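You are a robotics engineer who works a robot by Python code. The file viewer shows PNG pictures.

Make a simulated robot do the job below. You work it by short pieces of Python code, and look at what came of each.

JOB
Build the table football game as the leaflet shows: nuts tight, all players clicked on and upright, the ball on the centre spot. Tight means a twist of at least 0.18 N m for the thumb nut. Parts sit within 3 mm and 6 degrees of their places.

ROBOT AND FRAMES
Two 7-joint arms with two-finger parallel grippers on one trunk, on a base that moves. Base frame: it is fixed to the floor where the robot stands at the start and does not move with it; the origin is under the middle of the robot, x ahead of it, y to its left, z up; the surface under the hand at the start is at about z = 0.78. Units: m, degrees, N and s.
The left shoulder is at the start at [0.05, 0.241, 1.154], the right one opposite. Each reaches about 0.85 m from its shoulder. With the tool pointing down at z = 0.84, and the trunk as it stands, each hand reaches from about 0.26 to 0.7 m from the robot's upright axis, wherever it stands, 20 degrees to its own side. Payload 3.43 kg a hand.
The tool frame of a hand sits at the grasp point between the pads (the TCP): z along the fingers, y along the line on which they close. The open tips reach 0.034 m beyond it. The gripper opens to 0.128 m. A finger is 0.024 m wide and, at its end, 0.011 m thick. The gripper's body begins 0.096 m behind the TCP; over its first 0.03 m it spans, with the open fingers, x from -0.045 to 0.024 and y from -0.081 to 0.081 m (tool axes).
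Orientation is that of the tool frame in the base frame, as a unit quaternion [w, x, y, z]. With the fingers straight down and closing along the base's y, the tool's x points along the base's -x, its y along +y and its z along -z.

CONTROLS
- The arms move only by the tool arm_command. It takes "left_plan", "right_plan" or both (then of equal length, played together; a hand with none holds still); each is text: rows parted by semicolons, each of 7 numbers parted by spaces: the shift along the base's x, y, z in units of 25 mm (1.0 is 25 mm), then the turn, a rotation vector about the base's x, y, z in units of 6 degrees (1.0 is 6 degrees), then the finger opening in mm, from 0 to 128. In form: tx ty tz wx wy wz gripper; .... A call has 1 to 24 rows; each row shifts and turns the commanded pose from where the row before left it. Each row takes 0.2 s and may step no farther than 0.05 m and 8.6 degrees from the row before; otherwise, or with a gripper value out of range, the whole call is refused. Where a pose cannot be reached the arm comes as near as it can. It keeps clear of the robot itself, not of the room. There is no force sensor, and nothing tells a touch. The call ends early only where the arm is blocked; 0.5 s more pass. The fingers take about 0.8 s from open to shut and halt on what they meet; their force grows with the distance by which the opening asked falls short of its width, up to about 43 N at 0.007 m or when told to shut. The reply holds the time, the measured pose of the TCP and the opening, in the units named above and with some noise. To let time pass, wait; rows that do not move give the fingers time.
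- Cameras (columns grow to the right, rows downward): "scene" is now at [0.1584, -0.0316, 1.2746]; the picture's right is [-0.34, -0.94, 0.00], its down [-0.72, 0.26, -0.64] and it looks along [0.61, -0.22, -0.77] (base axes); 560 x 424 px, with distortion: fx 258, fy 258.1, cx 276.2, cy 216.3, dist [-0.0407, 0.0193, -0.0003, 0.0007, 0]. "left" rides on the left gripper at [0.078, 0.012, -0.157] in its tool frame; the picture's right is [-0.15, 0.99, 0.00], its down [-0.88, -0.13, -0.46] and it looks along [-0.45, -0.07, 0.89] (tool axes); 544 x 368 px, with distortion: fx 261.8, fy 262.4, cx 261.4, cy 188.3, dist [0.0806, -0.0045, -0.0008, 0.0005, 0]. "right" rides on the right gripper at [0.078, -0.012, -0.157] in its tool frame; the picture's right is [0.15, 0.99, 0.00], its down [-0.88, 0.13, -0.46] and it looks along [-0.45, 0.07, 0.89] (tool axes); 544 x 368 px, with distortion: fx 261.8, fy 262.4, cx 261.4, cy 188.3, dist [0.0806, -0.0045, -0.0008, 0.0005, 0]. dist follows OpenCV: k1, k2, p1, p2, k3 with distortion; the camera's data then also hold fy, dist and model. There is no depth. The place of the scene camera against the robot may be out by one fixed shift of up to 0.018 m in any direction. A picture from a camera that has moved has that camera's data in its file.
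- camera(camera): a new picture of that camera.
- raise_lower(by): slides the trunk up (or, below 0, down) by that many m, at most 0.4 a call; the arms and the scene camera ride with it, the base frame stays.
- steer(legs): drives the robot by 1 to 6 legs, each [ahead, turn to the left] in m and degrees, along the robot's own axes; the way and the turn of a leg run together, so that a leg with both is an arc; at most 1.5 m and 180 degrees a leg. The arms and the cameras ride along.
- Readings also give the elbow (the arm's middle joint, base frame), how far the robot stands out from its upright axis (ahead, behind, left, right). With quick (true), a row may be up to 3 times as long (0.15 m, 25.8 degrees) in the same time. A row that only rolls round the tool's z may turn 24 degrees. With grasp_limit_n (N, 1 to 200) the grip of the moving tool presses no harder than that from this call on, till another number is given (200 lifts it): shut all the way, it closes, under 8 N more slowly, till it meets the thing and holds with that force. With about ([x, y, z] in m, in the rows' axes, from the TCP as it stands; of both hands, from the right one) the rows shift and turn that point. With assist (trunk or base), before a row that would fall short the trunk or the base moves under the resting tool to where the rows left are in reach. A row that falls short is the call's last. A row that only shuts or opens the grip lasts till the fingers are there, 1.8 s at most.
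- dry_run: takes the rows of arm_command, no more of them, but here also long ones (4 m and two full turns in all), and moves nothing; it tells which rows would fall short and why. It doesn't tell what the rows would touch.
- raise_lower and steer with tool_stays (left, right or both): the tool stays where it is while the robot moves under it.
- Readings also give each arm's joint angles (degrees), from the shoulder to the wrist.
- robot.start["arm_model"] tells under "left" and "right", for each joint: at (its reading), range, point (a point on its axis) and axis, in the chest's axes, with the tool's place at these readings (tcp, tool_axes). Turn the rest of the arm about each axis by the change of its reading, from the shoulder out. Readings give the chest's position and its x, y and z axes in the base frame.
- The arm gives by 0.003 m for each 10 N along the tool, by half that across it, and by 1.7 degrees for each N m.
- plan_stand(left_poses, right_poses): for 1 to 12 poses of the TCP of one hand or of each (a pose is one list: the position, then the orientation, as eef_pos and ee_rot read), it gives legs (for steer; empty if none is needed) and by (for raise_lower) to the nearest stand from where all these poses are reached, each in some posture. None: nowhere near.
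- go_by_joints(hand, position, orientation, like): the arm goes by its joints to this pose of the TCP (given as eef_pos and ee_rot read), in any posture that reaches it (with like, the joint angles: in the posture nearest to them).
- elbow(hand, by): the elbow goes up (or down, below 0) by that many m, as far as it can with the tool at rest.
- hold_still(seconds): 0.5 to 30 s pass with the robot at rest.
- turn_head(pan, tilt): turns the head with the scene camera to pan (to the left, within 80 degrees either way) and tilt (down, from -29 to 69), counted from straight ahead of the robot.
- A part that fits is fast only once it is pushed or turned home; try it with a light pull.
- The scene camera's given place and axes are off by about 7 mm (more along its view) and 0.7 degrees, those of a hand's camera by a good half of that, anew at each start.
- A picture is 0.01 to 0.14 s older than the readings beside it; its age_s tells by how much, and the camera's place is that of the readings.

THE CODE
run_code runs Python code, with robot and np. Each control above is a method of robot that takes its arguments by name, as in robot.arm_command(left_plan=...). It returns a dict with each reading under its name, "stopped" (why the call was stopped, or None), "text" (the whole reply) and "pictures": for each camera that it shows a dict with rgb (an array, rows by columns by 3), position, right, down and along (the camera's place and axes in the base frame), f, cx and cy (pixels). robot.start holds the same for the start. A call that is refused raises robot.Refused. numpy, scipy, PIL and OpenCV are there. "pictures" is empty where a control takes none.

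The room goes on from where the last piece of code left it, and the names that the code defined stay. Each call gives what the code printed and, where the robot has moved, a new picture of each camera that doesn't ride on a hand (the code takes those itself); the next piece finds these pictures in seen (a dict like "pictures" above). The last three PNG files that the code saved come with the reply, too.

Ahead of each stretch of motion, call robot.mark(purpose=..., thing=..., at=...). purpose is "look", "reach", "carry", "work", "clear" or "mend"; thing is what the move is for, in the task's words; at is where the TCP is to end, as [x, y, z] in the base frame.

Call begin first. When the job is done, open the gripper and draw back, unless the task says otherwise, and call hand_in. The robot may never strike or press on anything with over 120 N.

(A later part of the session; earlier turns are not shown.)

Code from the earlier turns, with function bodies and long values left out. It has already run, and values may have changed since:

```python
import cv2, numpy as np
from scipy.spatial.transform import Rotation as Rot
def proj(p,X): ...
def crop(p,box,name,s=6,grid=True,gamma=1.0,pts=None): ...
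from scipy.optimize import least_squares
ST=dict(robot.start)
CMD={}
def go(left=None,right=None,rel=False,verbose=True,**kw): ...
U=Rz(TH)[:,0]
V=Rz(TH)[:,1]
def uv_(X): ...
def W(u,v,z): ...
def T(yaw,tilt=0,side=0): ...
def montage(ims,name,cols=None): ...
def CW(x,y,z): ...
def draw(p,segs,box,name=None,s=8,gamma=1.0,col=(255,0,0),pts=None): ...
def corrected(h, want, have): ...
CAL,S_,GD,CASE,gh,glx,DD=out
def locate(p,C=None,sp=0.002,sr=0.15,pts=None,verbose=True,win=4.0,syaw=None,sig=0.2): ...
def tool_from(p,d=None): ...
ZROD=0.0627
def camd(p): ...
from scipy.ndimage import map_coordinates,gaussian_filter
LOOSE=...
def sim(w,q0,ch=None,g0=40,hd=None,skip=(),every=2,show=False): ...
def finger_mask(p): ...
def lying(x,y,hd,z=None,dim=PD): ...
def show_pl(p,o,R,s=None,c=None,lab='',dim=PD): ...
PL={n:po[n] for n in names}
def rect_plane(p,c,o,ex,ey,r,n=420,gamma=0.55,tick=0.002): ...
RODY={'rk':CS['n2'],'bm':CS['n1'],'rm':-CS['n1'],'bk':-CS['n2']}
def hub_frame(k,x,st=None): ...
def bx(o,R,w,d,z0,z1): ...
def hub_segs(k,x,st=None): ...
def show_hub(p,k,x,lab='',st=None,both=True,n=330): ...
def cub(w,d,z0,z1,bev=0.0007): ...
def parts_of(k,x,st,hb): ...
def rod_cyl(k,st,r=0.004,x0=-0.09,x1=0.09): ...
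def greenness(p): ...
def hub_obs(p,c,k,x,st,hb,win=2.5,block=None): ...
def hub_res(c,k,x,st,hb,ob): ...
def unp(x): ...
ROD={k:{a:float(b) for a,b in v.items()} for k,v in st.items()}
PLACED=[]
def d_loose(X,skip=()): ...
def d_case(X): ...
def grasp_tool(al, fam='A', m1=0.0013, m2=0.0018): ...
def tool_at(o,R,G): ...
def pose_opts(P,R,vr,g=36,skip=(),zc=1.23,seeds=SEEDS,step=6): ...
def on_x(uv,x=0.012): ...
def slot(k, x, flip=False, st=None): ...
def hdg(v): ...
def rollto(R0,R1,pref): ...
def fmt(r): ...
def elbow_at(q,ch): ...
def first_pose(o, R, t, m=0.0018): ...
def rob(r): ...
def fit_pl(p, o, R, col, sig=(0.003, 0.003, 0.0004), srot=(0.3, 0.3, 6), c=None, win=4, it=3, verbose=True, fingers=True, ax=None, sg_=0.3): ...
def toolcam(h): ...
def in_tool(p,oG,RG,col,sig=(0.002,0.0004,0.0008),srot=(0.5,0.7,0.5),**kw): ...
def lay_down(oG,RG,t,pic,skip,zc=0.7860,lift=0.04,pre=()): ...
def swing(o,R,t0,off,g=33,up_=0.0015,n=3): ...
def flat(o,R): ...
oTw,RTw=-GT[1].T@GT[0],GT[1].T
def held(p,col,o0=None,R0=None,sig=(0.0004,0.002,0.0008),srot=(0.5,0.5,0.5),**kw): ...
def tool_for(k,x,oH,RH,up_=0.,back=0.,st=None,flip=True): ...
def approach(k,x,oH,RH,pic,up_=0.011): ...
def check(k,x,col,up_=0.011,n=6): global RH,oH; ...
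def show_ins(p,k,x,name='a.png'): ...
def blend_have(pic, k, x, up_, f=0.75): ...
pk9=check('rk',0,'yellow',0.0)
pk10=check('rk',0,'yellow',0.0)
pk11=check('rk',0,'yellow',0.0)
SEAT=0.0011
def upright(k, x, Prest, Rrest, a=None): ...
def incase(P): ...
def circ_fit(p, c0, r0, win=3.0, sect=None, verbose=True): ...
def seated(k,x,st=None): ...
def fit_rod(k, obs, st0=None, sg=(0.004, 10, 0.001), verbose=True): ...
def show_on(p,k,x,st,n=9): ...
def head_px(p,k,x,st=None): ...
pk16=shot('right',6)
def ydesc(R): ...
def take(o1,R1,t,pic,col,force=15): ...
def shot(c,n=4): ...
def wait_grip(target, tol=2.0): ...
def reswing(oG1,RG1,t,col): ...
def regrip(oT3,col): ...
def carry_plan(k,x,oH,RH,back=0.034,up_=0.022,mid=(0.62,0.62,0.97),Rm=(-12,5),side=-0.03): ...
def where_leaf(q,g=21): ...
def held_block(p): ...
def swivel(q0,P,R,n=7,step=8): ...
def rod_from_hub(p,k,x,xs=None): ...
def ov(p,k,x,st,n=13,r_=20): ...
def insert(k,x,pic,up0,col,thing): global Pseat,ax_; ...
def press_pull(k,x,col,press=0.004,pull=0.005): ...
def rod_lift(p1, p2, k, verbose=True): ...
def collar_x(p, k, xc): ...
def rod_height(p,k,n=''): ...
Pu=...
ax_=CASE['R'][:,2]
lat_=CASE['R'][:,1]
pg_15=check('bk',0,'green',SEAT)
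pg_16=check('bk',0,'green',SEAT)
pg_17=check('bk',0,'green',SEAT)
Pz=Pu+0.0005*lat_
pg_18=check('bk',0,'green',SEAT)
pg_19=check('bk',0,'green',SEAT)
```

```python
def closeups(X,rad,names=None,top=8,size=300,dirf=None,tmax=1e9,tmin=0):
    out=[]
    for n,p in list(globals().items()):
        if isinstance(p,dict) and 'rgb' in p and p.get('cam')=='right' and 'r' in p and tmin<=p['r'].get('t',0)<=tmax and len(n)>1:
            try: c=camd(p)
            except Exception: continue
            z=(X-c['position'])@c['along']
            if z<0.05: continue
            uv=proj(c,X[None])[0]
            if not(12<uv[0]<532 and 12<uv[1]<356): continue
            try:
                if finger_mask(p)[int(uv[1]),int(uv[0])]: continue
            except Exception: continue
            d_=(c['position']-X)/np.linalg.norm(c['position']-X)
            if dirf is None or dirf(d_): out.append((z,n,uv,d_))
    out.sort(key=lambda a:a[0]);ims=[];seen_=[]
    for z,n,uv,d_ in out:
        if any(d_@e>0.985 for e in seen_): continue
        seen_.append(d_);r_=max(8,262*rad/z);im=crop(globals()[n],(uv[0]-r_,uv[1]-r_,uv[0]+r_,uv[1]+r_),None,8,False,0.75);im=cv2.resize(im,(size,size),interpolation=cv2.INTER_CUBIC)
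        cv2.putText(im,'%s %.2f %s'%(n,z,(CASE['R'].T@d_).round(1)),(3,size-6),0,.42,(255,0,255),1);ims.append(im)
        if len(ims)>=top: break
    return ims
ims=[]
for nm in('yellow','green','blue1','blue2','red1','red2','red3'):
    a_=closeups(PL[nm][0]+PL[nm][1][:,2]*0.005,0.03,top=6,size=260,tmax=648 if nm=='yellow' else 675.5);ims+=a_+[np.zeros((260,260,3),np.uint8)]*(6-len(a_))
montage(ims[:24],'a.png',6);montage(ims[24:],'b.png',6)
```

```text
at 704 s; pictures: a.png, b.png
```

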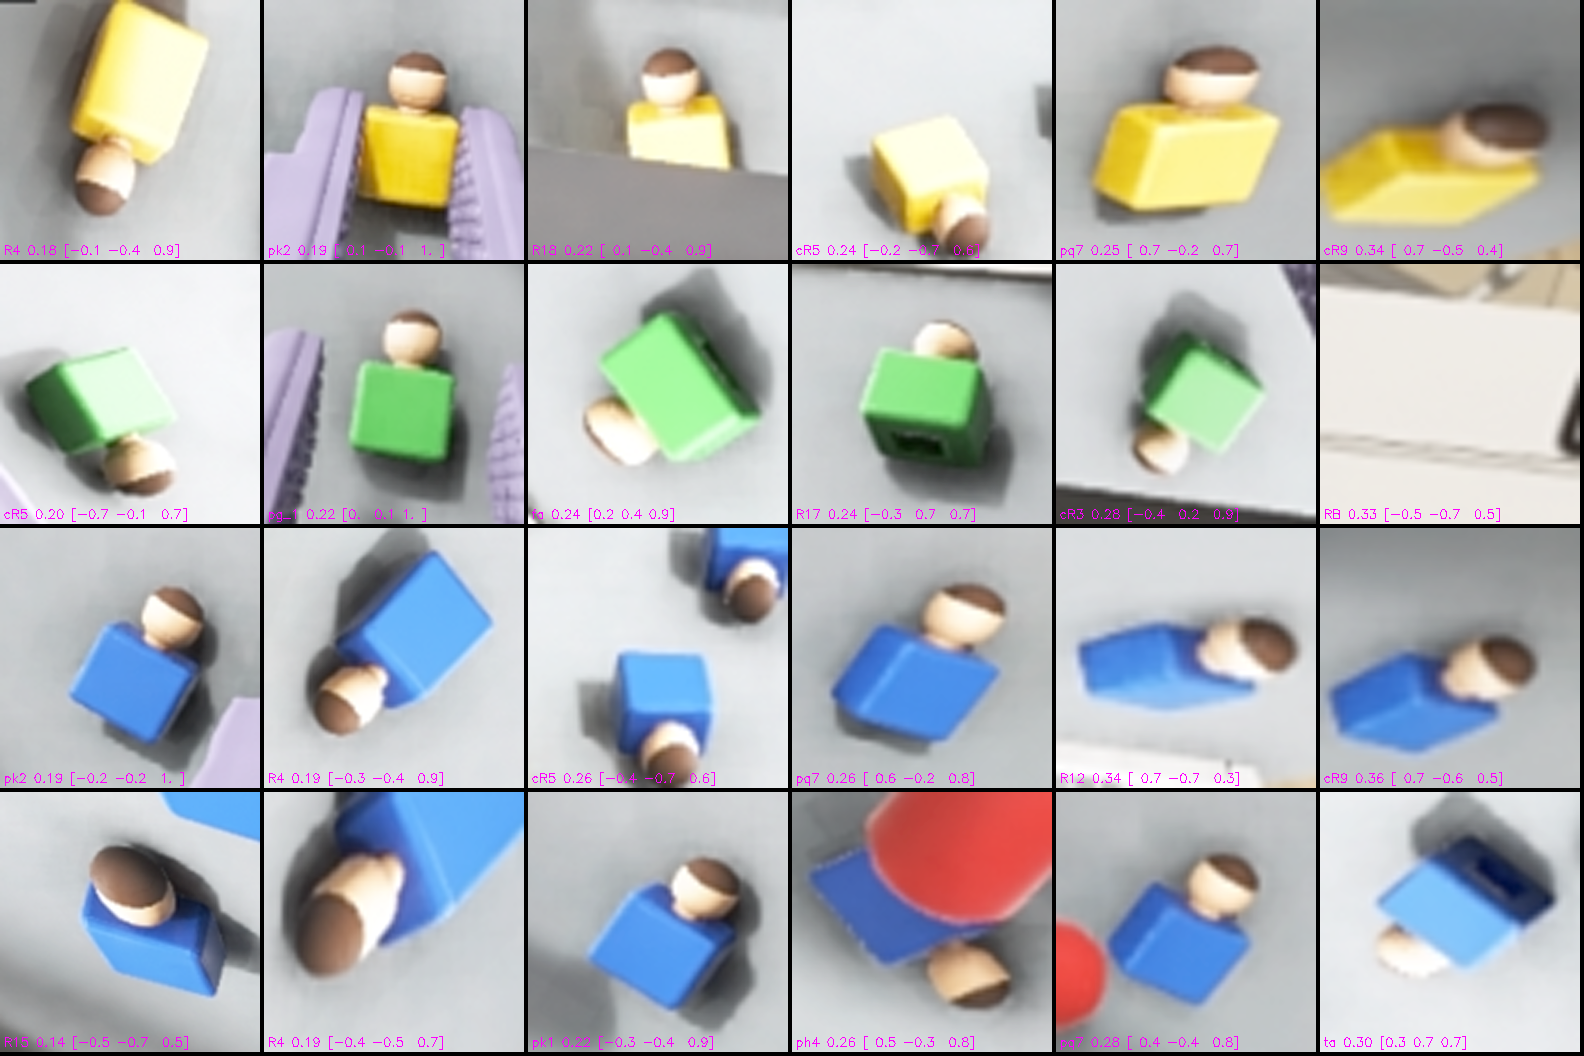

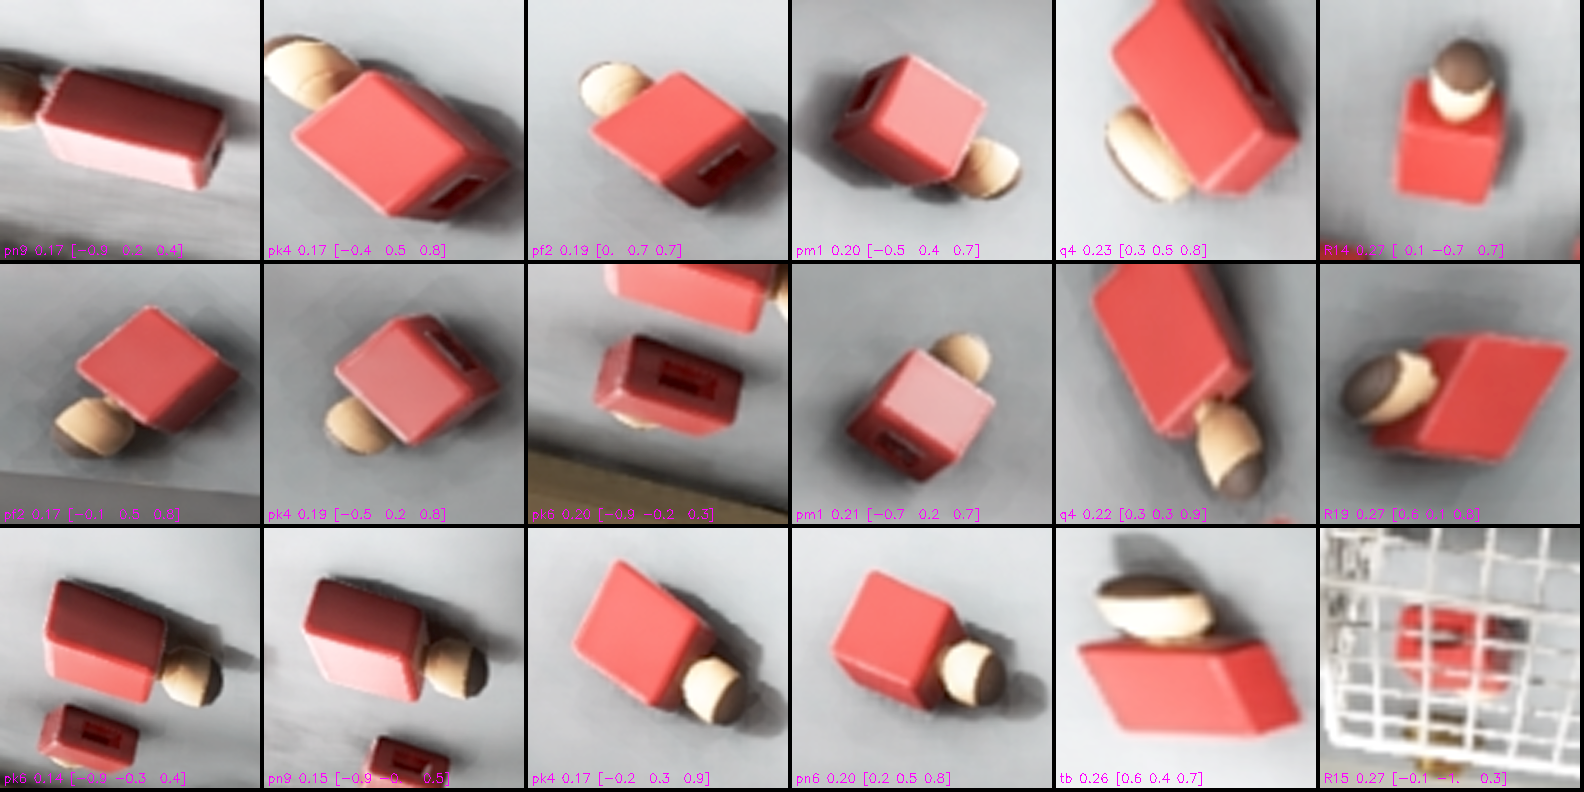

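```python
robot.mark(purpose='mend',thing='green goalkeeper (did not click; set it on afresh)',at=[float(v) for v in Pz])
Pz2=Pz-0.0004*lat_+0.0002*CASE['R'][:,0]
go(right=[dict(p=Pz+0.011*ax_,n=2,blend=0),dict(p=Pz2+0.0095*ax_,n=1),dict(p=Pz2-0.002*ax_+0.0003*lat_,n=4)],rel=True)
pg_20=check('bk',0,'green',SEAT);rod_height(pg_20,'bk')
montage([crop(P_,(228,120,292,184),None,9,gamma=0.8) for P_ in(pg_18,pg_20,pk9)],'a.png')
```

```text
right p [0.8983 0.005  0.8892] grip 20.9 q [96.8, 134.8, -117.5, 85.9, 126.0, -47.0, 109.1] elbow [0.5806, -0.2076, 1.1904] chest 1.226 | err mm [ 0.132  -0.0132  1.5783] deg 0.34 rows 7 t 705.2
locate: n 130 rms 0.06 d mm [-0.83 -0.61 -1.46] deg [-0.02 -0.18  0.1 ] sd [0.5  0.27 0.14]
fit green n 14 rms 0.06 shift [ 0.   -0.03  0.  ] turn [-0. -0. -0.] grow -0.00
   held: off in player axes (across, chest, up) [-0.   0.1 -0. ] turn [0.  0.1 0.2]
have-want (case axes) mm [0.57 0.81 1.54] deg [ 0.13 -0.17 -0.  ]
 [-77.48 -70.44] [74.25 81.47] spacing 151.82 rod height 6.51 tool over rod 12.64
at 705 s; pictures: scene, a.png
```

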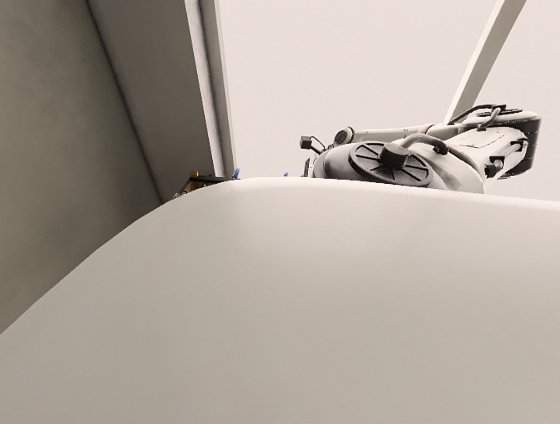

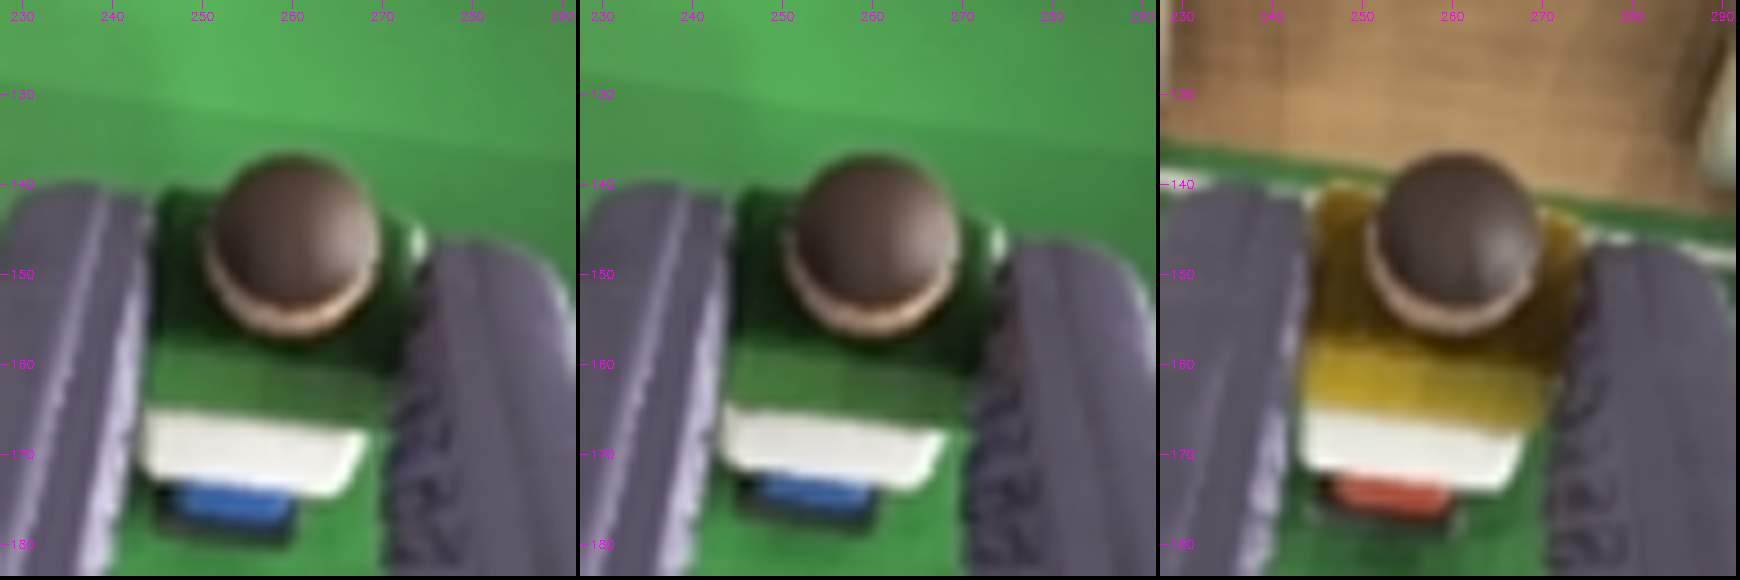

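```python
go(right=[dict(p=Pz2-0.0135*ax_+0.0028*lat_,n=5,blend=0)],rel=True)
pg_21=check('bk',0,'green',SEAT);rod_height(pg_21,'bk');circ_fit(pg_21,(260,146.5),9.9,2,sect=lambda a:200<a<340 or 50<a<130)
montage([crop(P_,(228,120,292,184),None,9,gamma=0.8) for P_ in(pg_20,pg_21,pk9)],'a.png');print(where_leaf(np.array(ST['right_joint angles'])))
```

```text
right p [0.8989 0.0043 0.8885] grip 20.9 q [98.0, 134.9, -118.3, 84.9, 126.6, -47.2, 107.8] elbow [0.5783, -0.2057, 1.1886] chest 1.226 | err mm [-0.1708 -3.0445 12.3783] deg 1.26 rows 5 t 706.4
locate: n 134 rms 0.06 d mm [-1.2  -1.92  0.01] deg [ 0.04 -0.19 -0.01] sd [0.5  0.25 0.14]
fit green n 14 rms 0.04 shift [-0.   -0.01  0.  ] turn [-0.  0.  0.] grow -0.00
   held: off in player axes (across, chest, up) [-0.   0.1 -0. ] turn [0.  0.1 0.2]
have-want (case axes) mm [0.39 0.09 1.04] deg [ 1.06 -0.32 -0.1 ]
 [-77.45 -70.44] [74.24 81.42] spacing 151.78 rod height 6.42 tool over rod 12.62
circle [260.02 146.57] 9.91 n 20 med 0.05
upper 0.091 fore 0.049 wrist 0.139 body 0.105 elbow [0.614 0.037 1.188]
at 706 s; pictures: scene, a.png
```

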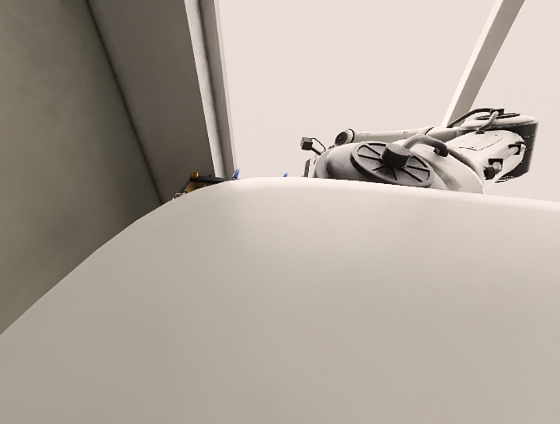

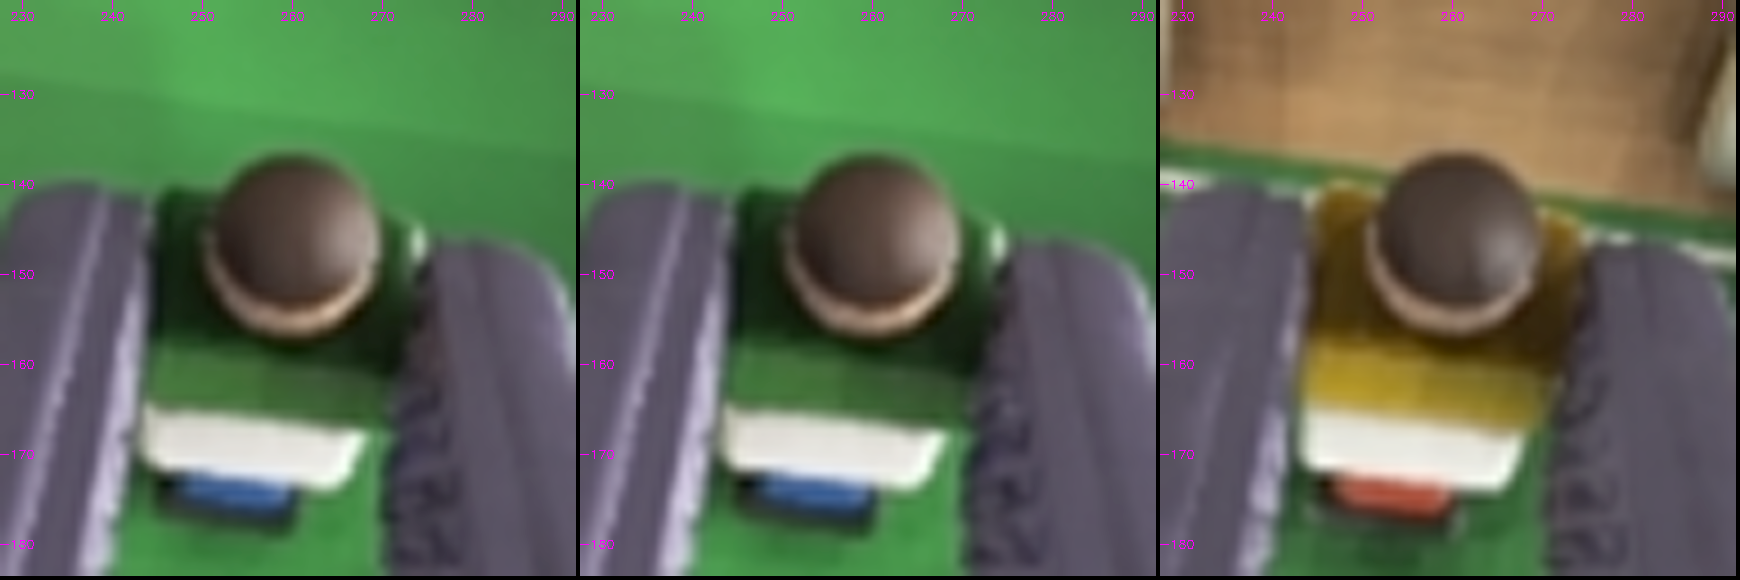

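```python
go(right=[dict(p=Pz2+0.0002*lat_,n=3,blend=0),dict(p=Pz2+0.0014*ax_,n=2)],rel=True)
pg_22=check('bk',0,'green',SEAT);rod_height(pg_22,'bk')
montage([crop(P_,(228,120,292,184),None,9,gamma=0.8) for P_ in(pg_21,pg_22,pk11)],'a.png')
```

```text
right p [0.8996 0.0046 0.8902] grip 20.9 q [96.1, 134.7, -117.1, 86.1, 125.9, -47.1, 109.5] elbow [0.579, -0.2088, 1.1938] chest 1.226 | err mm [ 1.5403 -0.1335 -0.8217] deg 0.17 rows 5 t 707.6
locate: n 132 rms 0.06 d mm [-0.19 -0.5  -1.24] deg [-0.08 -0.24  0.04] sd [0.52 0.28 0.14]
fit green n 14 rms 0.05 shift [ 0.    0.04 -0.  ] turn [ 0. -0. -0.] grow 0.00
   held: off in player axes (across, chest, up) [-0.    0.14 -0.01] turn [0.  0.  0.1]
have-want (case axes) mm [0.59 0.44 2.26] deg [-0.15 -0.08 -0.05]
 [-77.85 -70.78] [74.54 81.68] spacing 152.43 rod height 7.34 tool over rod 12.38
at 708 s; pictures: scene, a.png
```

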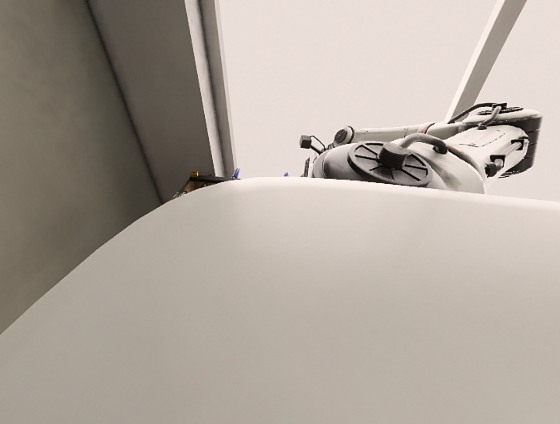

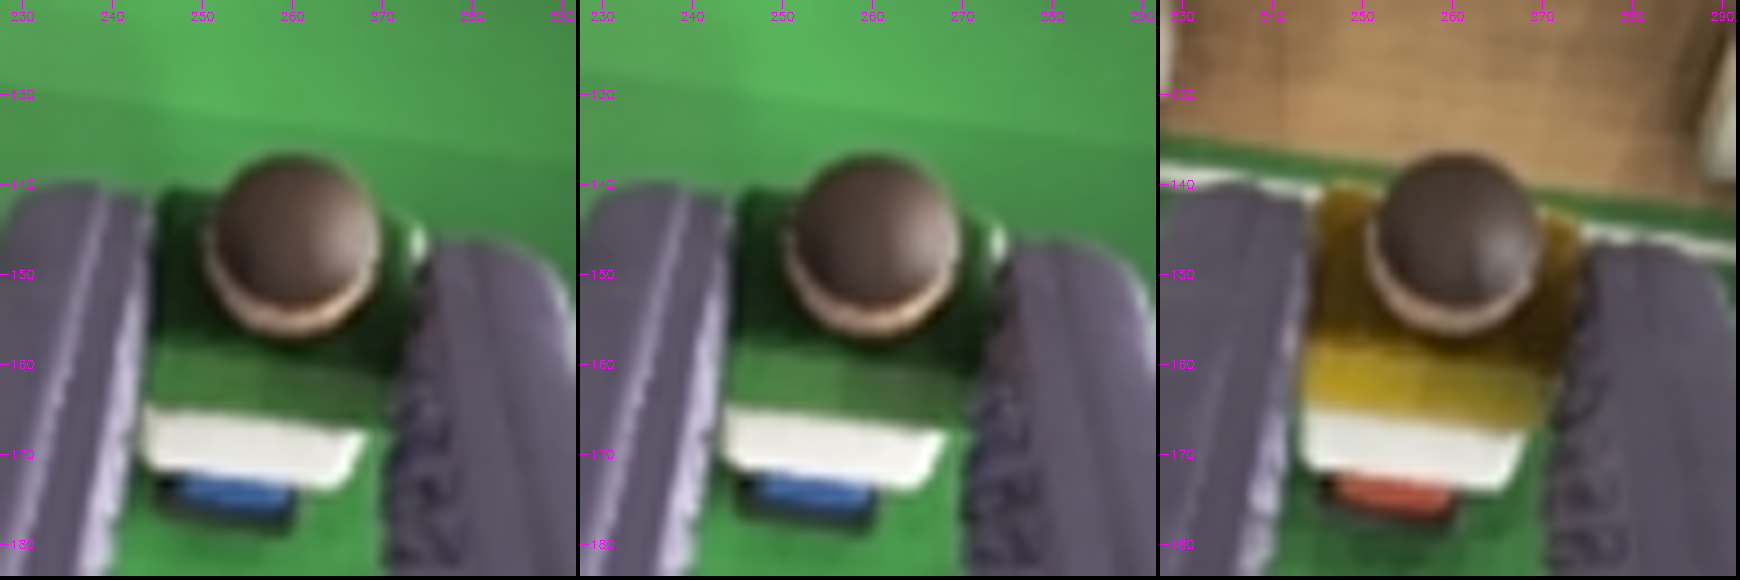

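```python
Pz3=Pz2+0.0006*ax_-0.0016*CASE['R'][:,0]
go(right=[dict(p=Pz3,n=3,blend=0)],rel=True,grasp_limit_n=3)
pg_23=check('bk',0,'green',SEAT);rod_height(pg_23,'bk');ROD['bk']=dict(ROD['bk'],s=0.,dy=-0.0005)
st=fit_rod('bk',[(pg_23,0,'green',head_px(pg_23,'bk',0))]);montage([show_on(pg_23,'bk',0,st),crop(pg_23,(228,120,292,184),None,9,gamma=0.8)],'a.png')
```

```text
right p [0.8975 0.0044 0.8893] grip 21.8 q [95.9, 134.9, -117.1, 86.6, 125.8, -46.8, 109.8] elbow [0.5807, -0.2083, 1.1938] chest 1.226 | err mm [ 0.9324 -0.9112 -0.9217] deg 0.22 rows 3 t 708.7
locate: n 131 rms 0.06 d mm [-0.84 -0.66 -1.36] deg [ 0.   -0.14  0.05] sd [0.51 0.27 0.13]
fit green n 14 rms 0.07 shift [ 0.   -0.03  0.  ] turn [-0.  -0.  -0.1] grow -0.00
   held: off in player axes (across, chest, up) [-0.    0.11 -0.01] turn [0.  0.  0.1]
have-want (case axes) mm [-1.17  0.49  2.07] deg [-0.26  0.03 -0.14]
 [-79.57 -72.59] [72.66 79.75] spacing 152.28 rod height 7.15 tool over rod 12.33
bk s -0.14 mm  a 0.43 deg  dy -0.04 mm sd [0.1  0.39 0.21] n [(3, 14)] rms 0.11
at 709 s; pictures: scene, a.png
```

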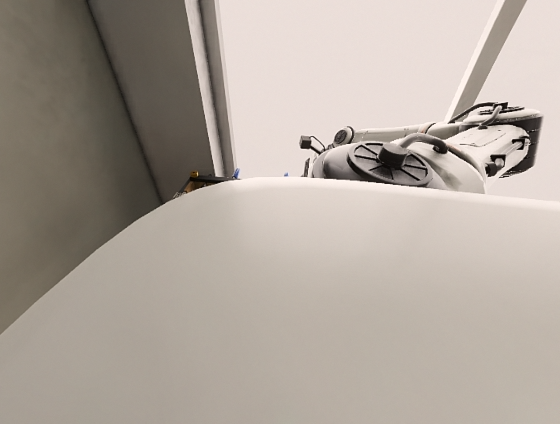

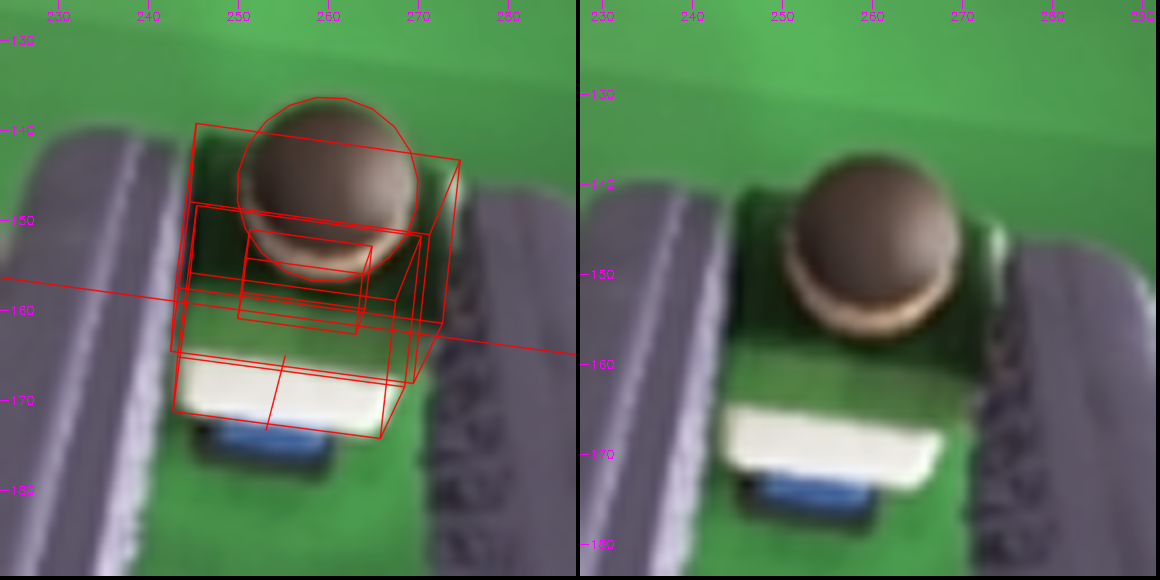

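```python
ROD['bk']=st
robot.mark(purpose='clear',thing='green goalkeeper',at=[float(v) for v in Pz3+[0,0,0.05]])
go(right=[dict(p=Pz3-0.0007*ax_,n=1,blend=0),dict(g=32,n=1,gnow=True)],rel=True);wait_grip(32)
pg_24=shot('right',6);locate(pg_24,win=6);st=fit_rod('bk',[(pg_24,0,'green',head_px(pg_24,'bk',0))]);ROD['bk']=st;PLACED.append(('bk',0));rod_height(pg_24,'bk')
montage([show_on(pg_24,'bk',0,st),crop(pg_24,(228,120,292,184),None,9,gamma=0.8),crop(pk16,(228,120,292,184),None,9,gamma=0.8)],'a.png')
Pn,Rn=CMD['right']
for nm in('blue1','blue2'):
  o,R=PL[nm]
  for t in(0,-12,15):
    P0,Rg0=first_pose(o,R,t)
    w=[dict(p=Pn+[0,0,0.02],v=0.025),dict(p=Pn+[0,0,0.065]+0.02*V-0.015*U,R=T(-78,-22)),dict(p=W(0.68,0.45,0.97),R=T(-5,-5),g=34),dict(p=P0+[0,0,0.08]+0.01*U,R=Rg0),dict(p=P0+[0,0,0.03],v=0.03)]
    r=sim(w+[dict(p=P0)],ST['right_joint angles'],g0=32,skip=(nm,('bk',0)),every=1);print(nm,t,fmt(r))
```

```text
right p [0.8987 0.0062 0.8904] grip 31.8 q [96.0, 134.8, -117.3, 86.5, 125.8, -46.8, 109.7] elbow [0.581, -0.2103, 1.1949] chest 1.226 | err mm [2.1324 0.8888 0.8783] deg 0.09 rows 2 t 709.7
locate: n 130 rms 0.06 d mm [-0.56 -1.39 -1.37] deg [ 0.03 -0.15  0.04] sd [0.59 0.29 0.13]
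bk s 0.15 mm  a 0.62 deg  dy 0.15 mm sd [0.09 0.38 0.21] n [(10, 20)] rms 0.34
 [-79.22 -72.34] [73.04 80.11] spacing 152.36 rod height 7.21 tool over rod 11.49
blue1 0 err 0.0000 q [ 54.  94. -97. 129.  62. -57.  51.] lim 9@4 dq 7 n 27 {'fcase': 0.021, 'rods': 0.056, 'frods': 0.019, 'floose': 0.022}
blue1 -12 err 0.0000 q [ 54.  87. -90. 119.  78. -69.  43.] lim 12@2 dq 7 n 27 {'fcase': 0.021, 'rods': 0.05, 'frods': 0.019, 'floose': 0.021}
blue1 15 err 0.0061 q [  69.  102. -122.  137.   32.  -46.   66.] lim 0@4 dq 10 n 27 {'fcase': 0.021, 'frods': 0.019, 'floose': 0.022}
blue2 0 err 0.0000 q [ 56.  90. -92. 116.  72. -59.  45.] lim 12@2 dq 7 n 26 {'fcase': 0.021, 'rods': 0.056, 'frods': 0.005, 'floose': 0.039}
blue2 -12 err 0.0000 q [ 56.  82. -87. 105.  85. -72.  36.] lim 12@2 dq 7 n 26 {'case': 0.05, 'fcase': 0.021, 'rods': 0.055, 'frods': 0.005, 'floose': 0.038}
blue2 15 err 0.0000 q [  57.   97. -102.  127.   46.  -45.   63.] lim 10@4 dq 7 n 27 {'fcase': 0.021, 'rods': 0.059, 'frods': 0.005, 'floose': 0.036}
at 710 s; pictures: scene, a.png
```

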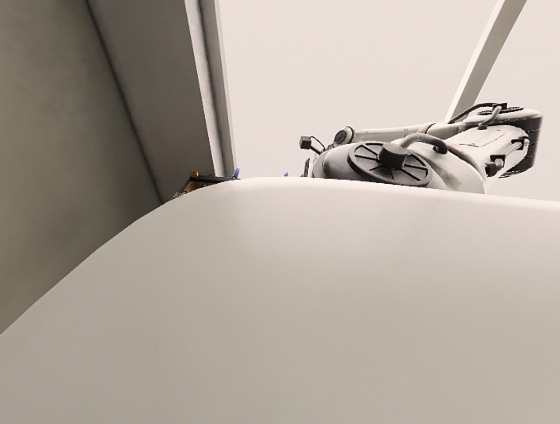

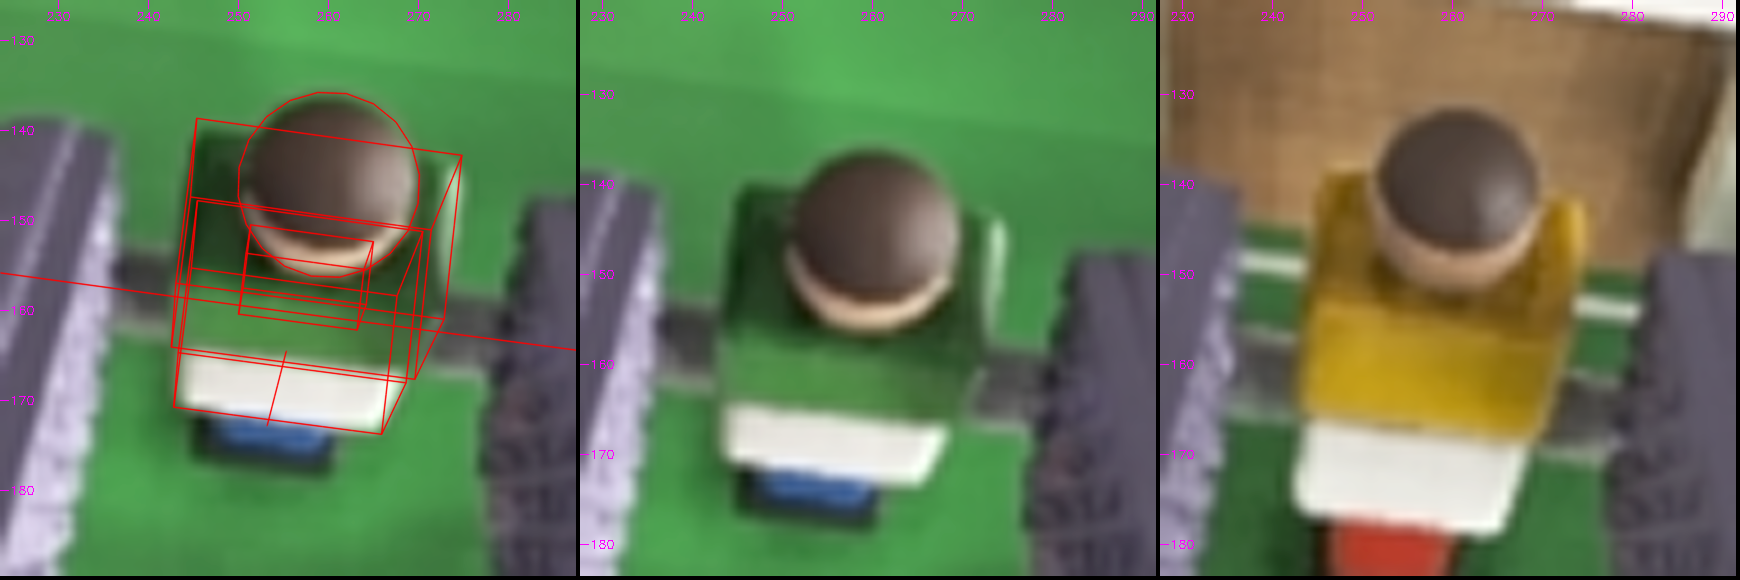

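```python
def patch_shift(p1,p2,uv,rx=7,ry=6,d0=(0,0)):
    g1,g2=[gaussian_filter(p['rgb'].astype(float).mean(2),0.6) for p in(p1,p2)];yy,xx=np.mgrid[-ry:ry+1,-rx:rx+1];xx=xx.ravel()+uv[0];yy=yy.ravel()+uv[1];a=map_coordinates(g1,[yy,xx],order=3)
    def f(v):
        b=map_coordinates(g2,[yy+v[1],xx+v[0]],order=3);return (b-b.mean())/b.std()-(a-a.mean())/a.std()
    s=least_squares(f,np.array(d0,float)+1e-3,diff_step=None,x_scale=0.3);return s.x,np.sqrt(np.mean(s.fun**2))
def rod_vs_hand(p1,p2,k,lab=''):
    # change of the distance from the hand's camera to the rod, from the scale of the rod's picture; and of the camera to the case
    c=camd(p1);st=ROD[k];hs=-1 if k[0]=='r' else 1;xc=0.076;out=[]
    for xa,xb in((-xc,xc),(-hs*0.131,hs*0.129)):
        X=np.array([CW(x+st['s'],RODY[k]+st['dy'],ZROD+st['dz']) for x in(xa,xb)]);uv=proj(c,X);sh=[patch_shift(p1,p2,u,7,3) for u in uv];e=(uv[1]-uv[0])/np.linalg.norm(uv[1]-uv[0]);D=((X-c['position'])@c['along']).mean()
        out.append(-(sh[1][0]-sh[0][0])@e/np.linalg.norm(uv[1]-uv[0])*D*1e3)
    c2=camd(p2);X=hub_frame(k,0)[0];dc=((X-c2['position'])@c2['along']-(X-c['position'])@c['along'])*1e3
    print(lab,'rod moved away from the hand by',np.round(out,2),'mm; the case by %.2f'%dc);return np.mean(out),dc
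G_=globals()
for a_,b_,k in(('pk9','pk10','rk'),('pk10','pk11','rk'),('pk14','pk15','rk'),('pk15','pk16','rk'),('pg_10','pg_11','bk'),('pg_15','pg_16','bk'),('pg_18','pg_19','bk'),('pg_18','pg_20','bk'),('pg_20','pg_21','bk'),('pg_21','pg_22','bk'),('pg_20','pg_22','bk'),('pg_22','pg_23','bk'),('pg_23','pg_24','bk'),('pg_20','pg_24','bk')): rod_vs_hand(G_[a_],G_[b_],k,a_+'>'+b_)
c=camd(pg_22);draw(c,[],(0,100,544,230),'a.png',3,pts=[CW(x,RODY['bk'],ZROD-0.002) for x in(-0.131,-0.076,0.076,0.129)])
```

```text
pk9>pk10 rod moved away from the hand by [ 0.03 -0.16] mm; the case by -0.07
pk10>pk11 rod moved away from the hand by [-0.06  1.34] mm; the case by 1.06
pk14>pk15 rod moved away from the hand by [-0.04 -0.86] mm; the case by 0.51
pk15>pk16 rod moved away from the hand by [0.25 0.05] mm; the case by 0.04
pg_10>pg_11 rod moved away from the hand by [-0.05 -0.06] mm; the case by -0.04
pg_15>pg_16 rod moved away from the hand by [-0.23 -0.29] mm; the case by -0.26
pg_18>pg_19 rod moved away from the hand by [1.68 1.8 ] mm; the case by 1.62
pg_18>pg_20 rod moved away from the hand by [0.42 0.41] mm; the case by 0.35
pg_20>pg_21 rod moved away from the hand by [-0.1  -0.24] mm; the case by -0.09
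pg_21>pg_22 rod moved away from the hand by [0.02 0.95] mm; the case by 0.78
pg_20>pg_22 rod moved away from the hand by [-0.08  0.72] mm; the case by 0.69
pg_22>pg_23 rod moved away from the hand by [0.06 0.2 ] mm; the case by -0.10
pg_23>pg_24 rod moved away from the hand by [-0.38 -0.96] mm; the case by -0.80
pg_20>pg_24 rod moved away from the hand by [-0.4  -0.06] mm; the case by -0.20
at 710 s; pictures: a.png
```

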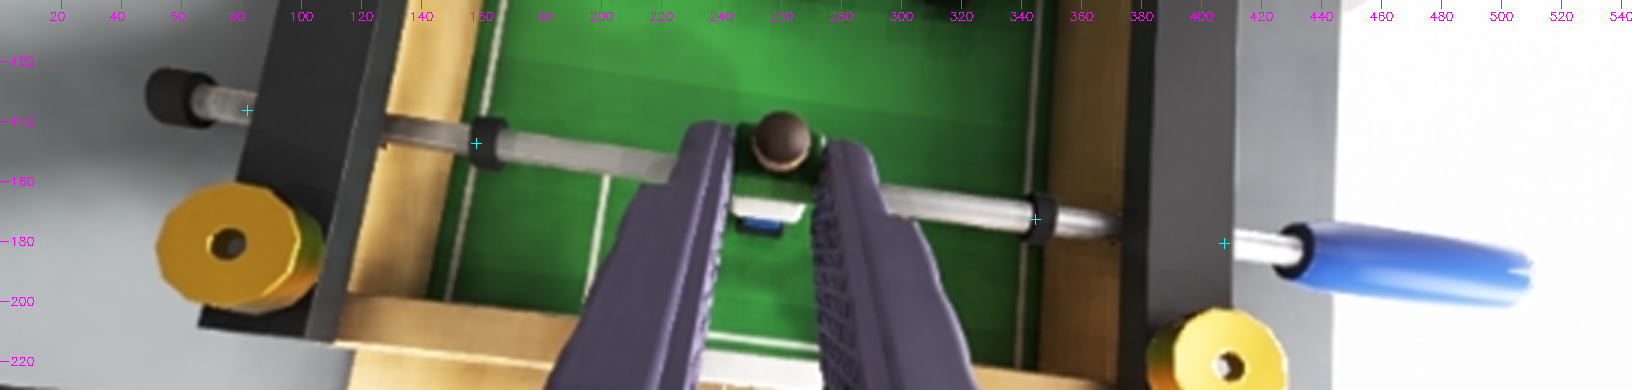

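```python
def to_player(nm,t,mid=(0.68,0.45,0.97),Rm=(-5,-5),skip=(),out=None,do=True,col=None):
    o,R=PL[nm];Pn,Rn=CMD['right'];P0,Rg0=first_pose(o,R,t)
    w=(out or [dict(p=Pn+[0,0,0.02],v=0.025),dict(p=Pn+[0,0,0.065]+0.01*V-0.015*U,R=T(-78,-22))])+[dict(p=W(*mid),R=T(*Rm),g=34),dict(p=P0+[0,0,0.08]+0.01*U,R=Rg0),dict(p=P0+[0,0,0.03],v=0.03)]
    r=sim(w+[dict(p=P0)],ST['right_joint angles'],g0=32,skip=(nm,)+tuple(skip),every=1);print(nm,t,fmt(r))
    if not do: return
    assert r['err']<0.001 and r['c']['leaf']>0.035
    robot.mark(purpose='reach',thing=col+' player',at=[float(v) for v in P0]);go(right=w,rel=True)
    p=shot('right',5);o1,R1=fit_pl(p,o,R,col);o1,R1=flat(o1,R1);montage([show_pl(p,o1,R1),cv2.resize(p['rgb'],None,fx=1.6,fy=1.6)],'a.png');return p,o1,R1
tg=-6;pb_1,o1,R1=to_player('blue1',tg,skip=(('bk',0),),col='blue')
```

```text
blue1 -6 err 0.0000 q [ 54.  90. -93. 124.  71. -63.  46.] lim 12@2 dq 7 n 27 {'fcase': 0.021, 'rods': 0.053, 'frods': 0.02, 'floose': 0.022}
right p [0.663  0.1886 0.8472] grip 33.5 q [49.9, 93.1, -84.1, 127.2, 74.4, -66.3, 45.1] elbow [0.7349, -0.042, 1.23] chest 1.229 | err mm [0.3051 0.3176 0.1125] deg 0.18 rows 26 t 715.8
fit blue n 45 rms 0.14 shift [-2.42 -1.35 -0.  ] turn [ 0.  -0.   0.3] grow 0.00
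at 716 s; pictures: scene, a.png
```

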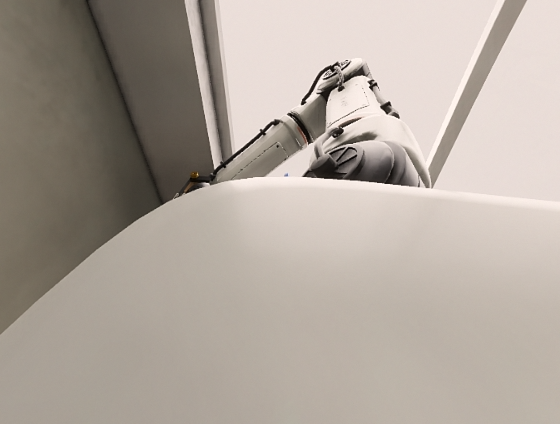

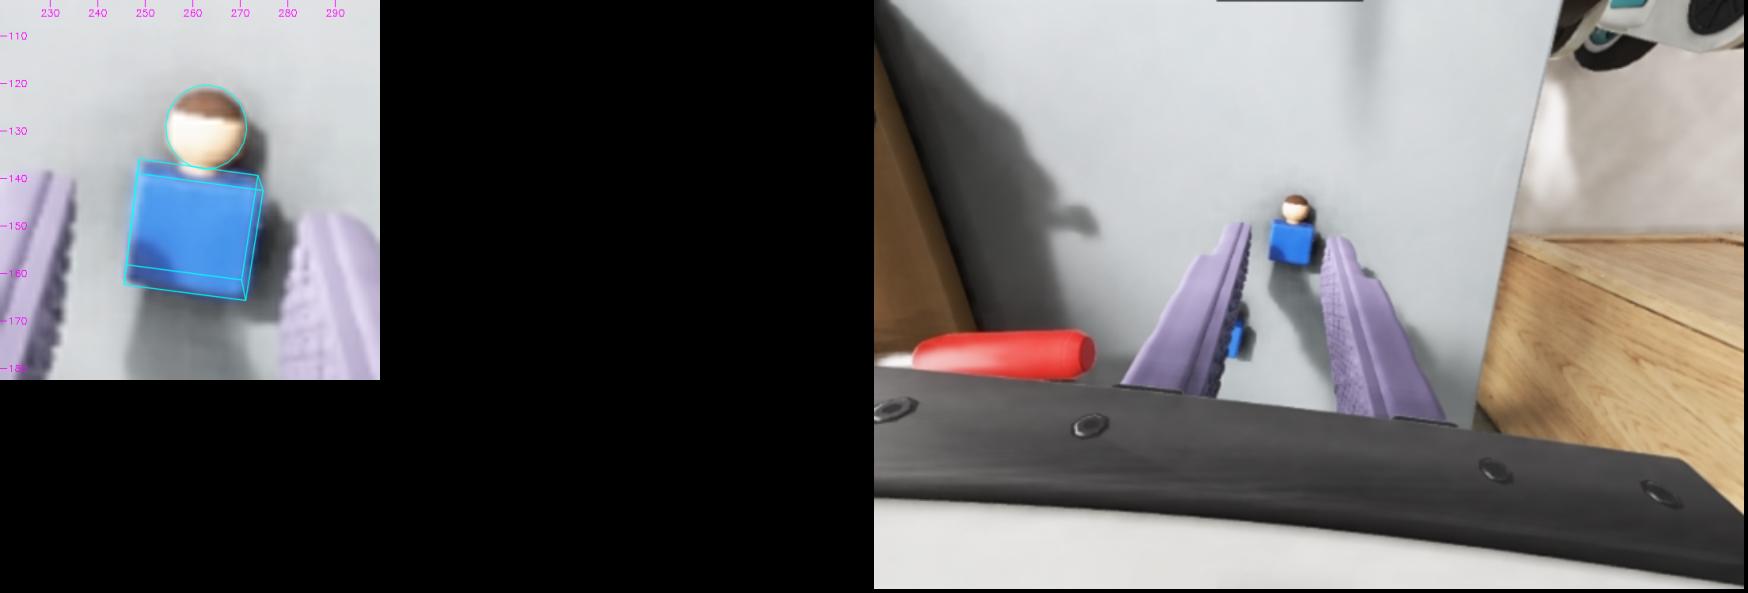

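```python
def take(o1,R1,t,pic,col,force=15,g=31):
    P0,Rg0=first_pose(o1,R1,t);pe,Re=corrected('right',(P0,Rg0),tool_from(pic))
    go(right=[dict(p=pe+[0,0,0.012],R=Re,g=g,n=1.5,blend=0),dict(p=pe,n=2),dict(g=0,n=1,gnow=True)],rel=True,grasp_limit_n=force);wait_grip(21.5,1.5)
    p=shot('right',5);oG,RG=Rg0.T@(o1-P0),Rg0.T@R1;oG1,RG1=in_tool(p,oG,RG,col);oG1[1]=0;t_,R_=tool_from(p);print('in tool',(oG1*1e3).round(1),'at',uv_(t_+R_@oG1));return p,oG1,RG1
def to_spot(nm,oG1,RG1,t,pic,col,pre=()):
    w,r=lay_down(oG1,RG1,t,pic,(nm,),pre=pre);assert r['err']<0.001 and 0.020<ST['right_grip_width']<0.023
    robot.mark(purpose='work',thing=col+' player (turn it for an upright grasp)',at=[float(v) for v in w[-1]['p']])
    go(right=w,rel=True);LOOSE.pop(nm)
    p=shot('right',4);t_,R_=tool_from(p);print('laid at',uv_(t_+R_@oG1));montage([crop(P_,(215,115,305,200),None,6) for P_ in(pic,p)],'a.png');return p
pb_2,oG1,RG1=take(o1,R1,tg,pb_1,'blue')
pb_3=to_spot('blue1',oG1,RG1,tg,pb_2,'blue')
```

```text
right p [0.6613 0.1889 0.8177] grip 21.9 q [47.0, 89.6, -86.3, 124.4, 69.9, -62.7, 46.9] elbow [0.7383, -0.0335, 1.2143] chest 1.229 | err mm [1.2825 0.5123 0.3558] deg 0.29 rows 5 t 718.6
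fit blue n 23 rms 0.19 shift [0.89 0.   0.03] turn [ 0.1  0.  -0.2] grow 0.05
in tool [ 1.   0.  30.3] at [0.5329 0.4281 0.7856]
err 0.0000 q [ 62.  46. -76.  69.  80. -80.  67.] lim 17@4 dq 9 n 12 {'frods': 0.051, 'floose': 0.025}
right p [0.7171 0.4596 0.818 ] grip 21.6 q [64.1, 46.5, -79.7, 69.4, 82.2, -78.0, 66.7] elbow [0.7214, 0.1796, 1.1314] chest 1.228 | err mm [2.0887 0.3773 0.2988] deg 0.08 rows 12 t 721.3
laid at [0.4756 0.7009 0.7888]
at 721 s; pictures: scene, a.png
```

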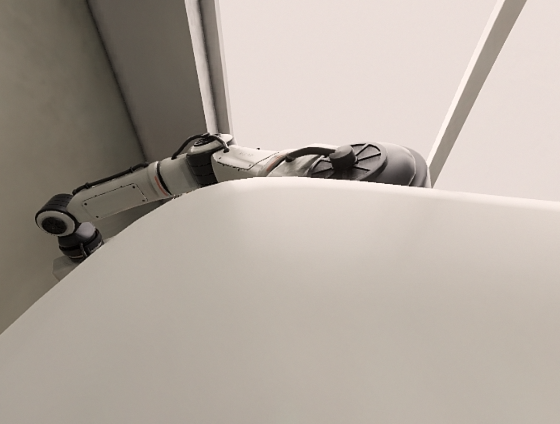

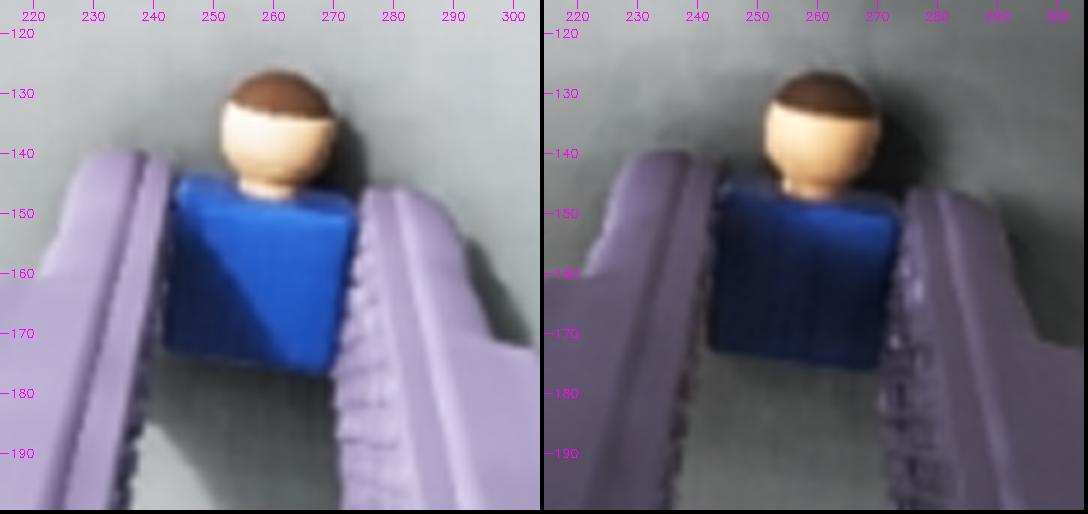

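```python
def reswing(oG1,RG1,t,col,pic):
    t_,R_=tool_from(pic);dz=(t_+R_@oG1)[2]-0.7868;Pn=CMD['right'][0]
    go(right=([dict(p=Pn-[0,0,dz],n=1,blend=0)] if dz>0.0005 else [])+[dict(g=33,n=1,gnow=True)],rel=True);wait_grip(33)
    pa_=shot('right',5);t_,R_=tool_from(pa_);o0,R0_=lying(*uv_(t_+R_@oG1)[:2],hdg((R_@RG1)[:,2]),min((t_+R_@oG1)[2],0.7868));o2,R2=fit_pl(pa_,o0,R0_,col,sig=(0.002,0.002,0.0004));off=CMD['right'][0]-t_
    o2,R2=flat(o2,R2);w=swing(o2,R2,t,off);r=sim(w,ST['right_joint angles'],g0=33,every=1);print(fmt(r));assert r['err']<0.001
    go(right=w,rel=True)
    pb_=shot('right',6);t_,R_=tool_from(pb_);o3,R3=fit_pl(pb_,o2,R2,col,sig=(0.0012,0.0012,0.002),srot=(0.3,0.3,1.5));oT3,RT3=R_.T@(o3-t_),R_.T@R3
    print('player axes err',(RTw.T@(oT3-oTw)*1e3).round(2),np.degrees(Rot.from_matrix(RTw.T@RT3).as_rotvec()).round(1),'z',round(o2[2],4),round(o3[2],4))
    montage([show_pl(pa_,o2,R2),show_pl(pb_,o3,R3),crop(pb_,(220,115,300,195),None,5,gamma=0.7)],'a.png');return oT3,pb_
oT3,pb_5=reswing(oG1,RG1,tg,'blue',pb_3)
```

```text
right p [0.7151 0.4589 0.8155] grip 32.7 q [63.9, 46.3, -79.7, 69.1, 82.1, -77.8, 66.6] elbow [0.7196, 0.1781, 1.1306] chest 1.228 | err mm [ 0.0887 -0.3227 -0.235 ] deg 0.14 rows 2 t 722.2
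fit blue n 51 rms 0.44 shift [ 0.58  0.97 -0.03] turn [ 0.1 -0.1  2. ] grow -0.38
err 0.0000 q [  56.   43. -100.  103.    9.  -91.  123.] lim 23@6 dq 10 n 9 {'floose': 0.03}
right p [0.6893 0.4464 0.8124] grip 32.7 q [56.1, 43.0, -100.4, 102.7, 9.0, -90.9, 123.3] elbow [0.7046, 0.1748, 1.0924] chest 1.230 | err mm [ 1.3008 -1.1951  0.308 ] deg 0.22 rows 9 t 724.5
fit blue n 31 rms 0.13 shift [ 1.14 -0.57  2.59] turn [ 0.  -0.  -0.5] grow 0.03
player axes err [-0.14 -1.11 -0.8 ] [-0.1 -0.4  0.2] z 0.7847 0.7873
at 725 s; pictures: scene, a.png
```

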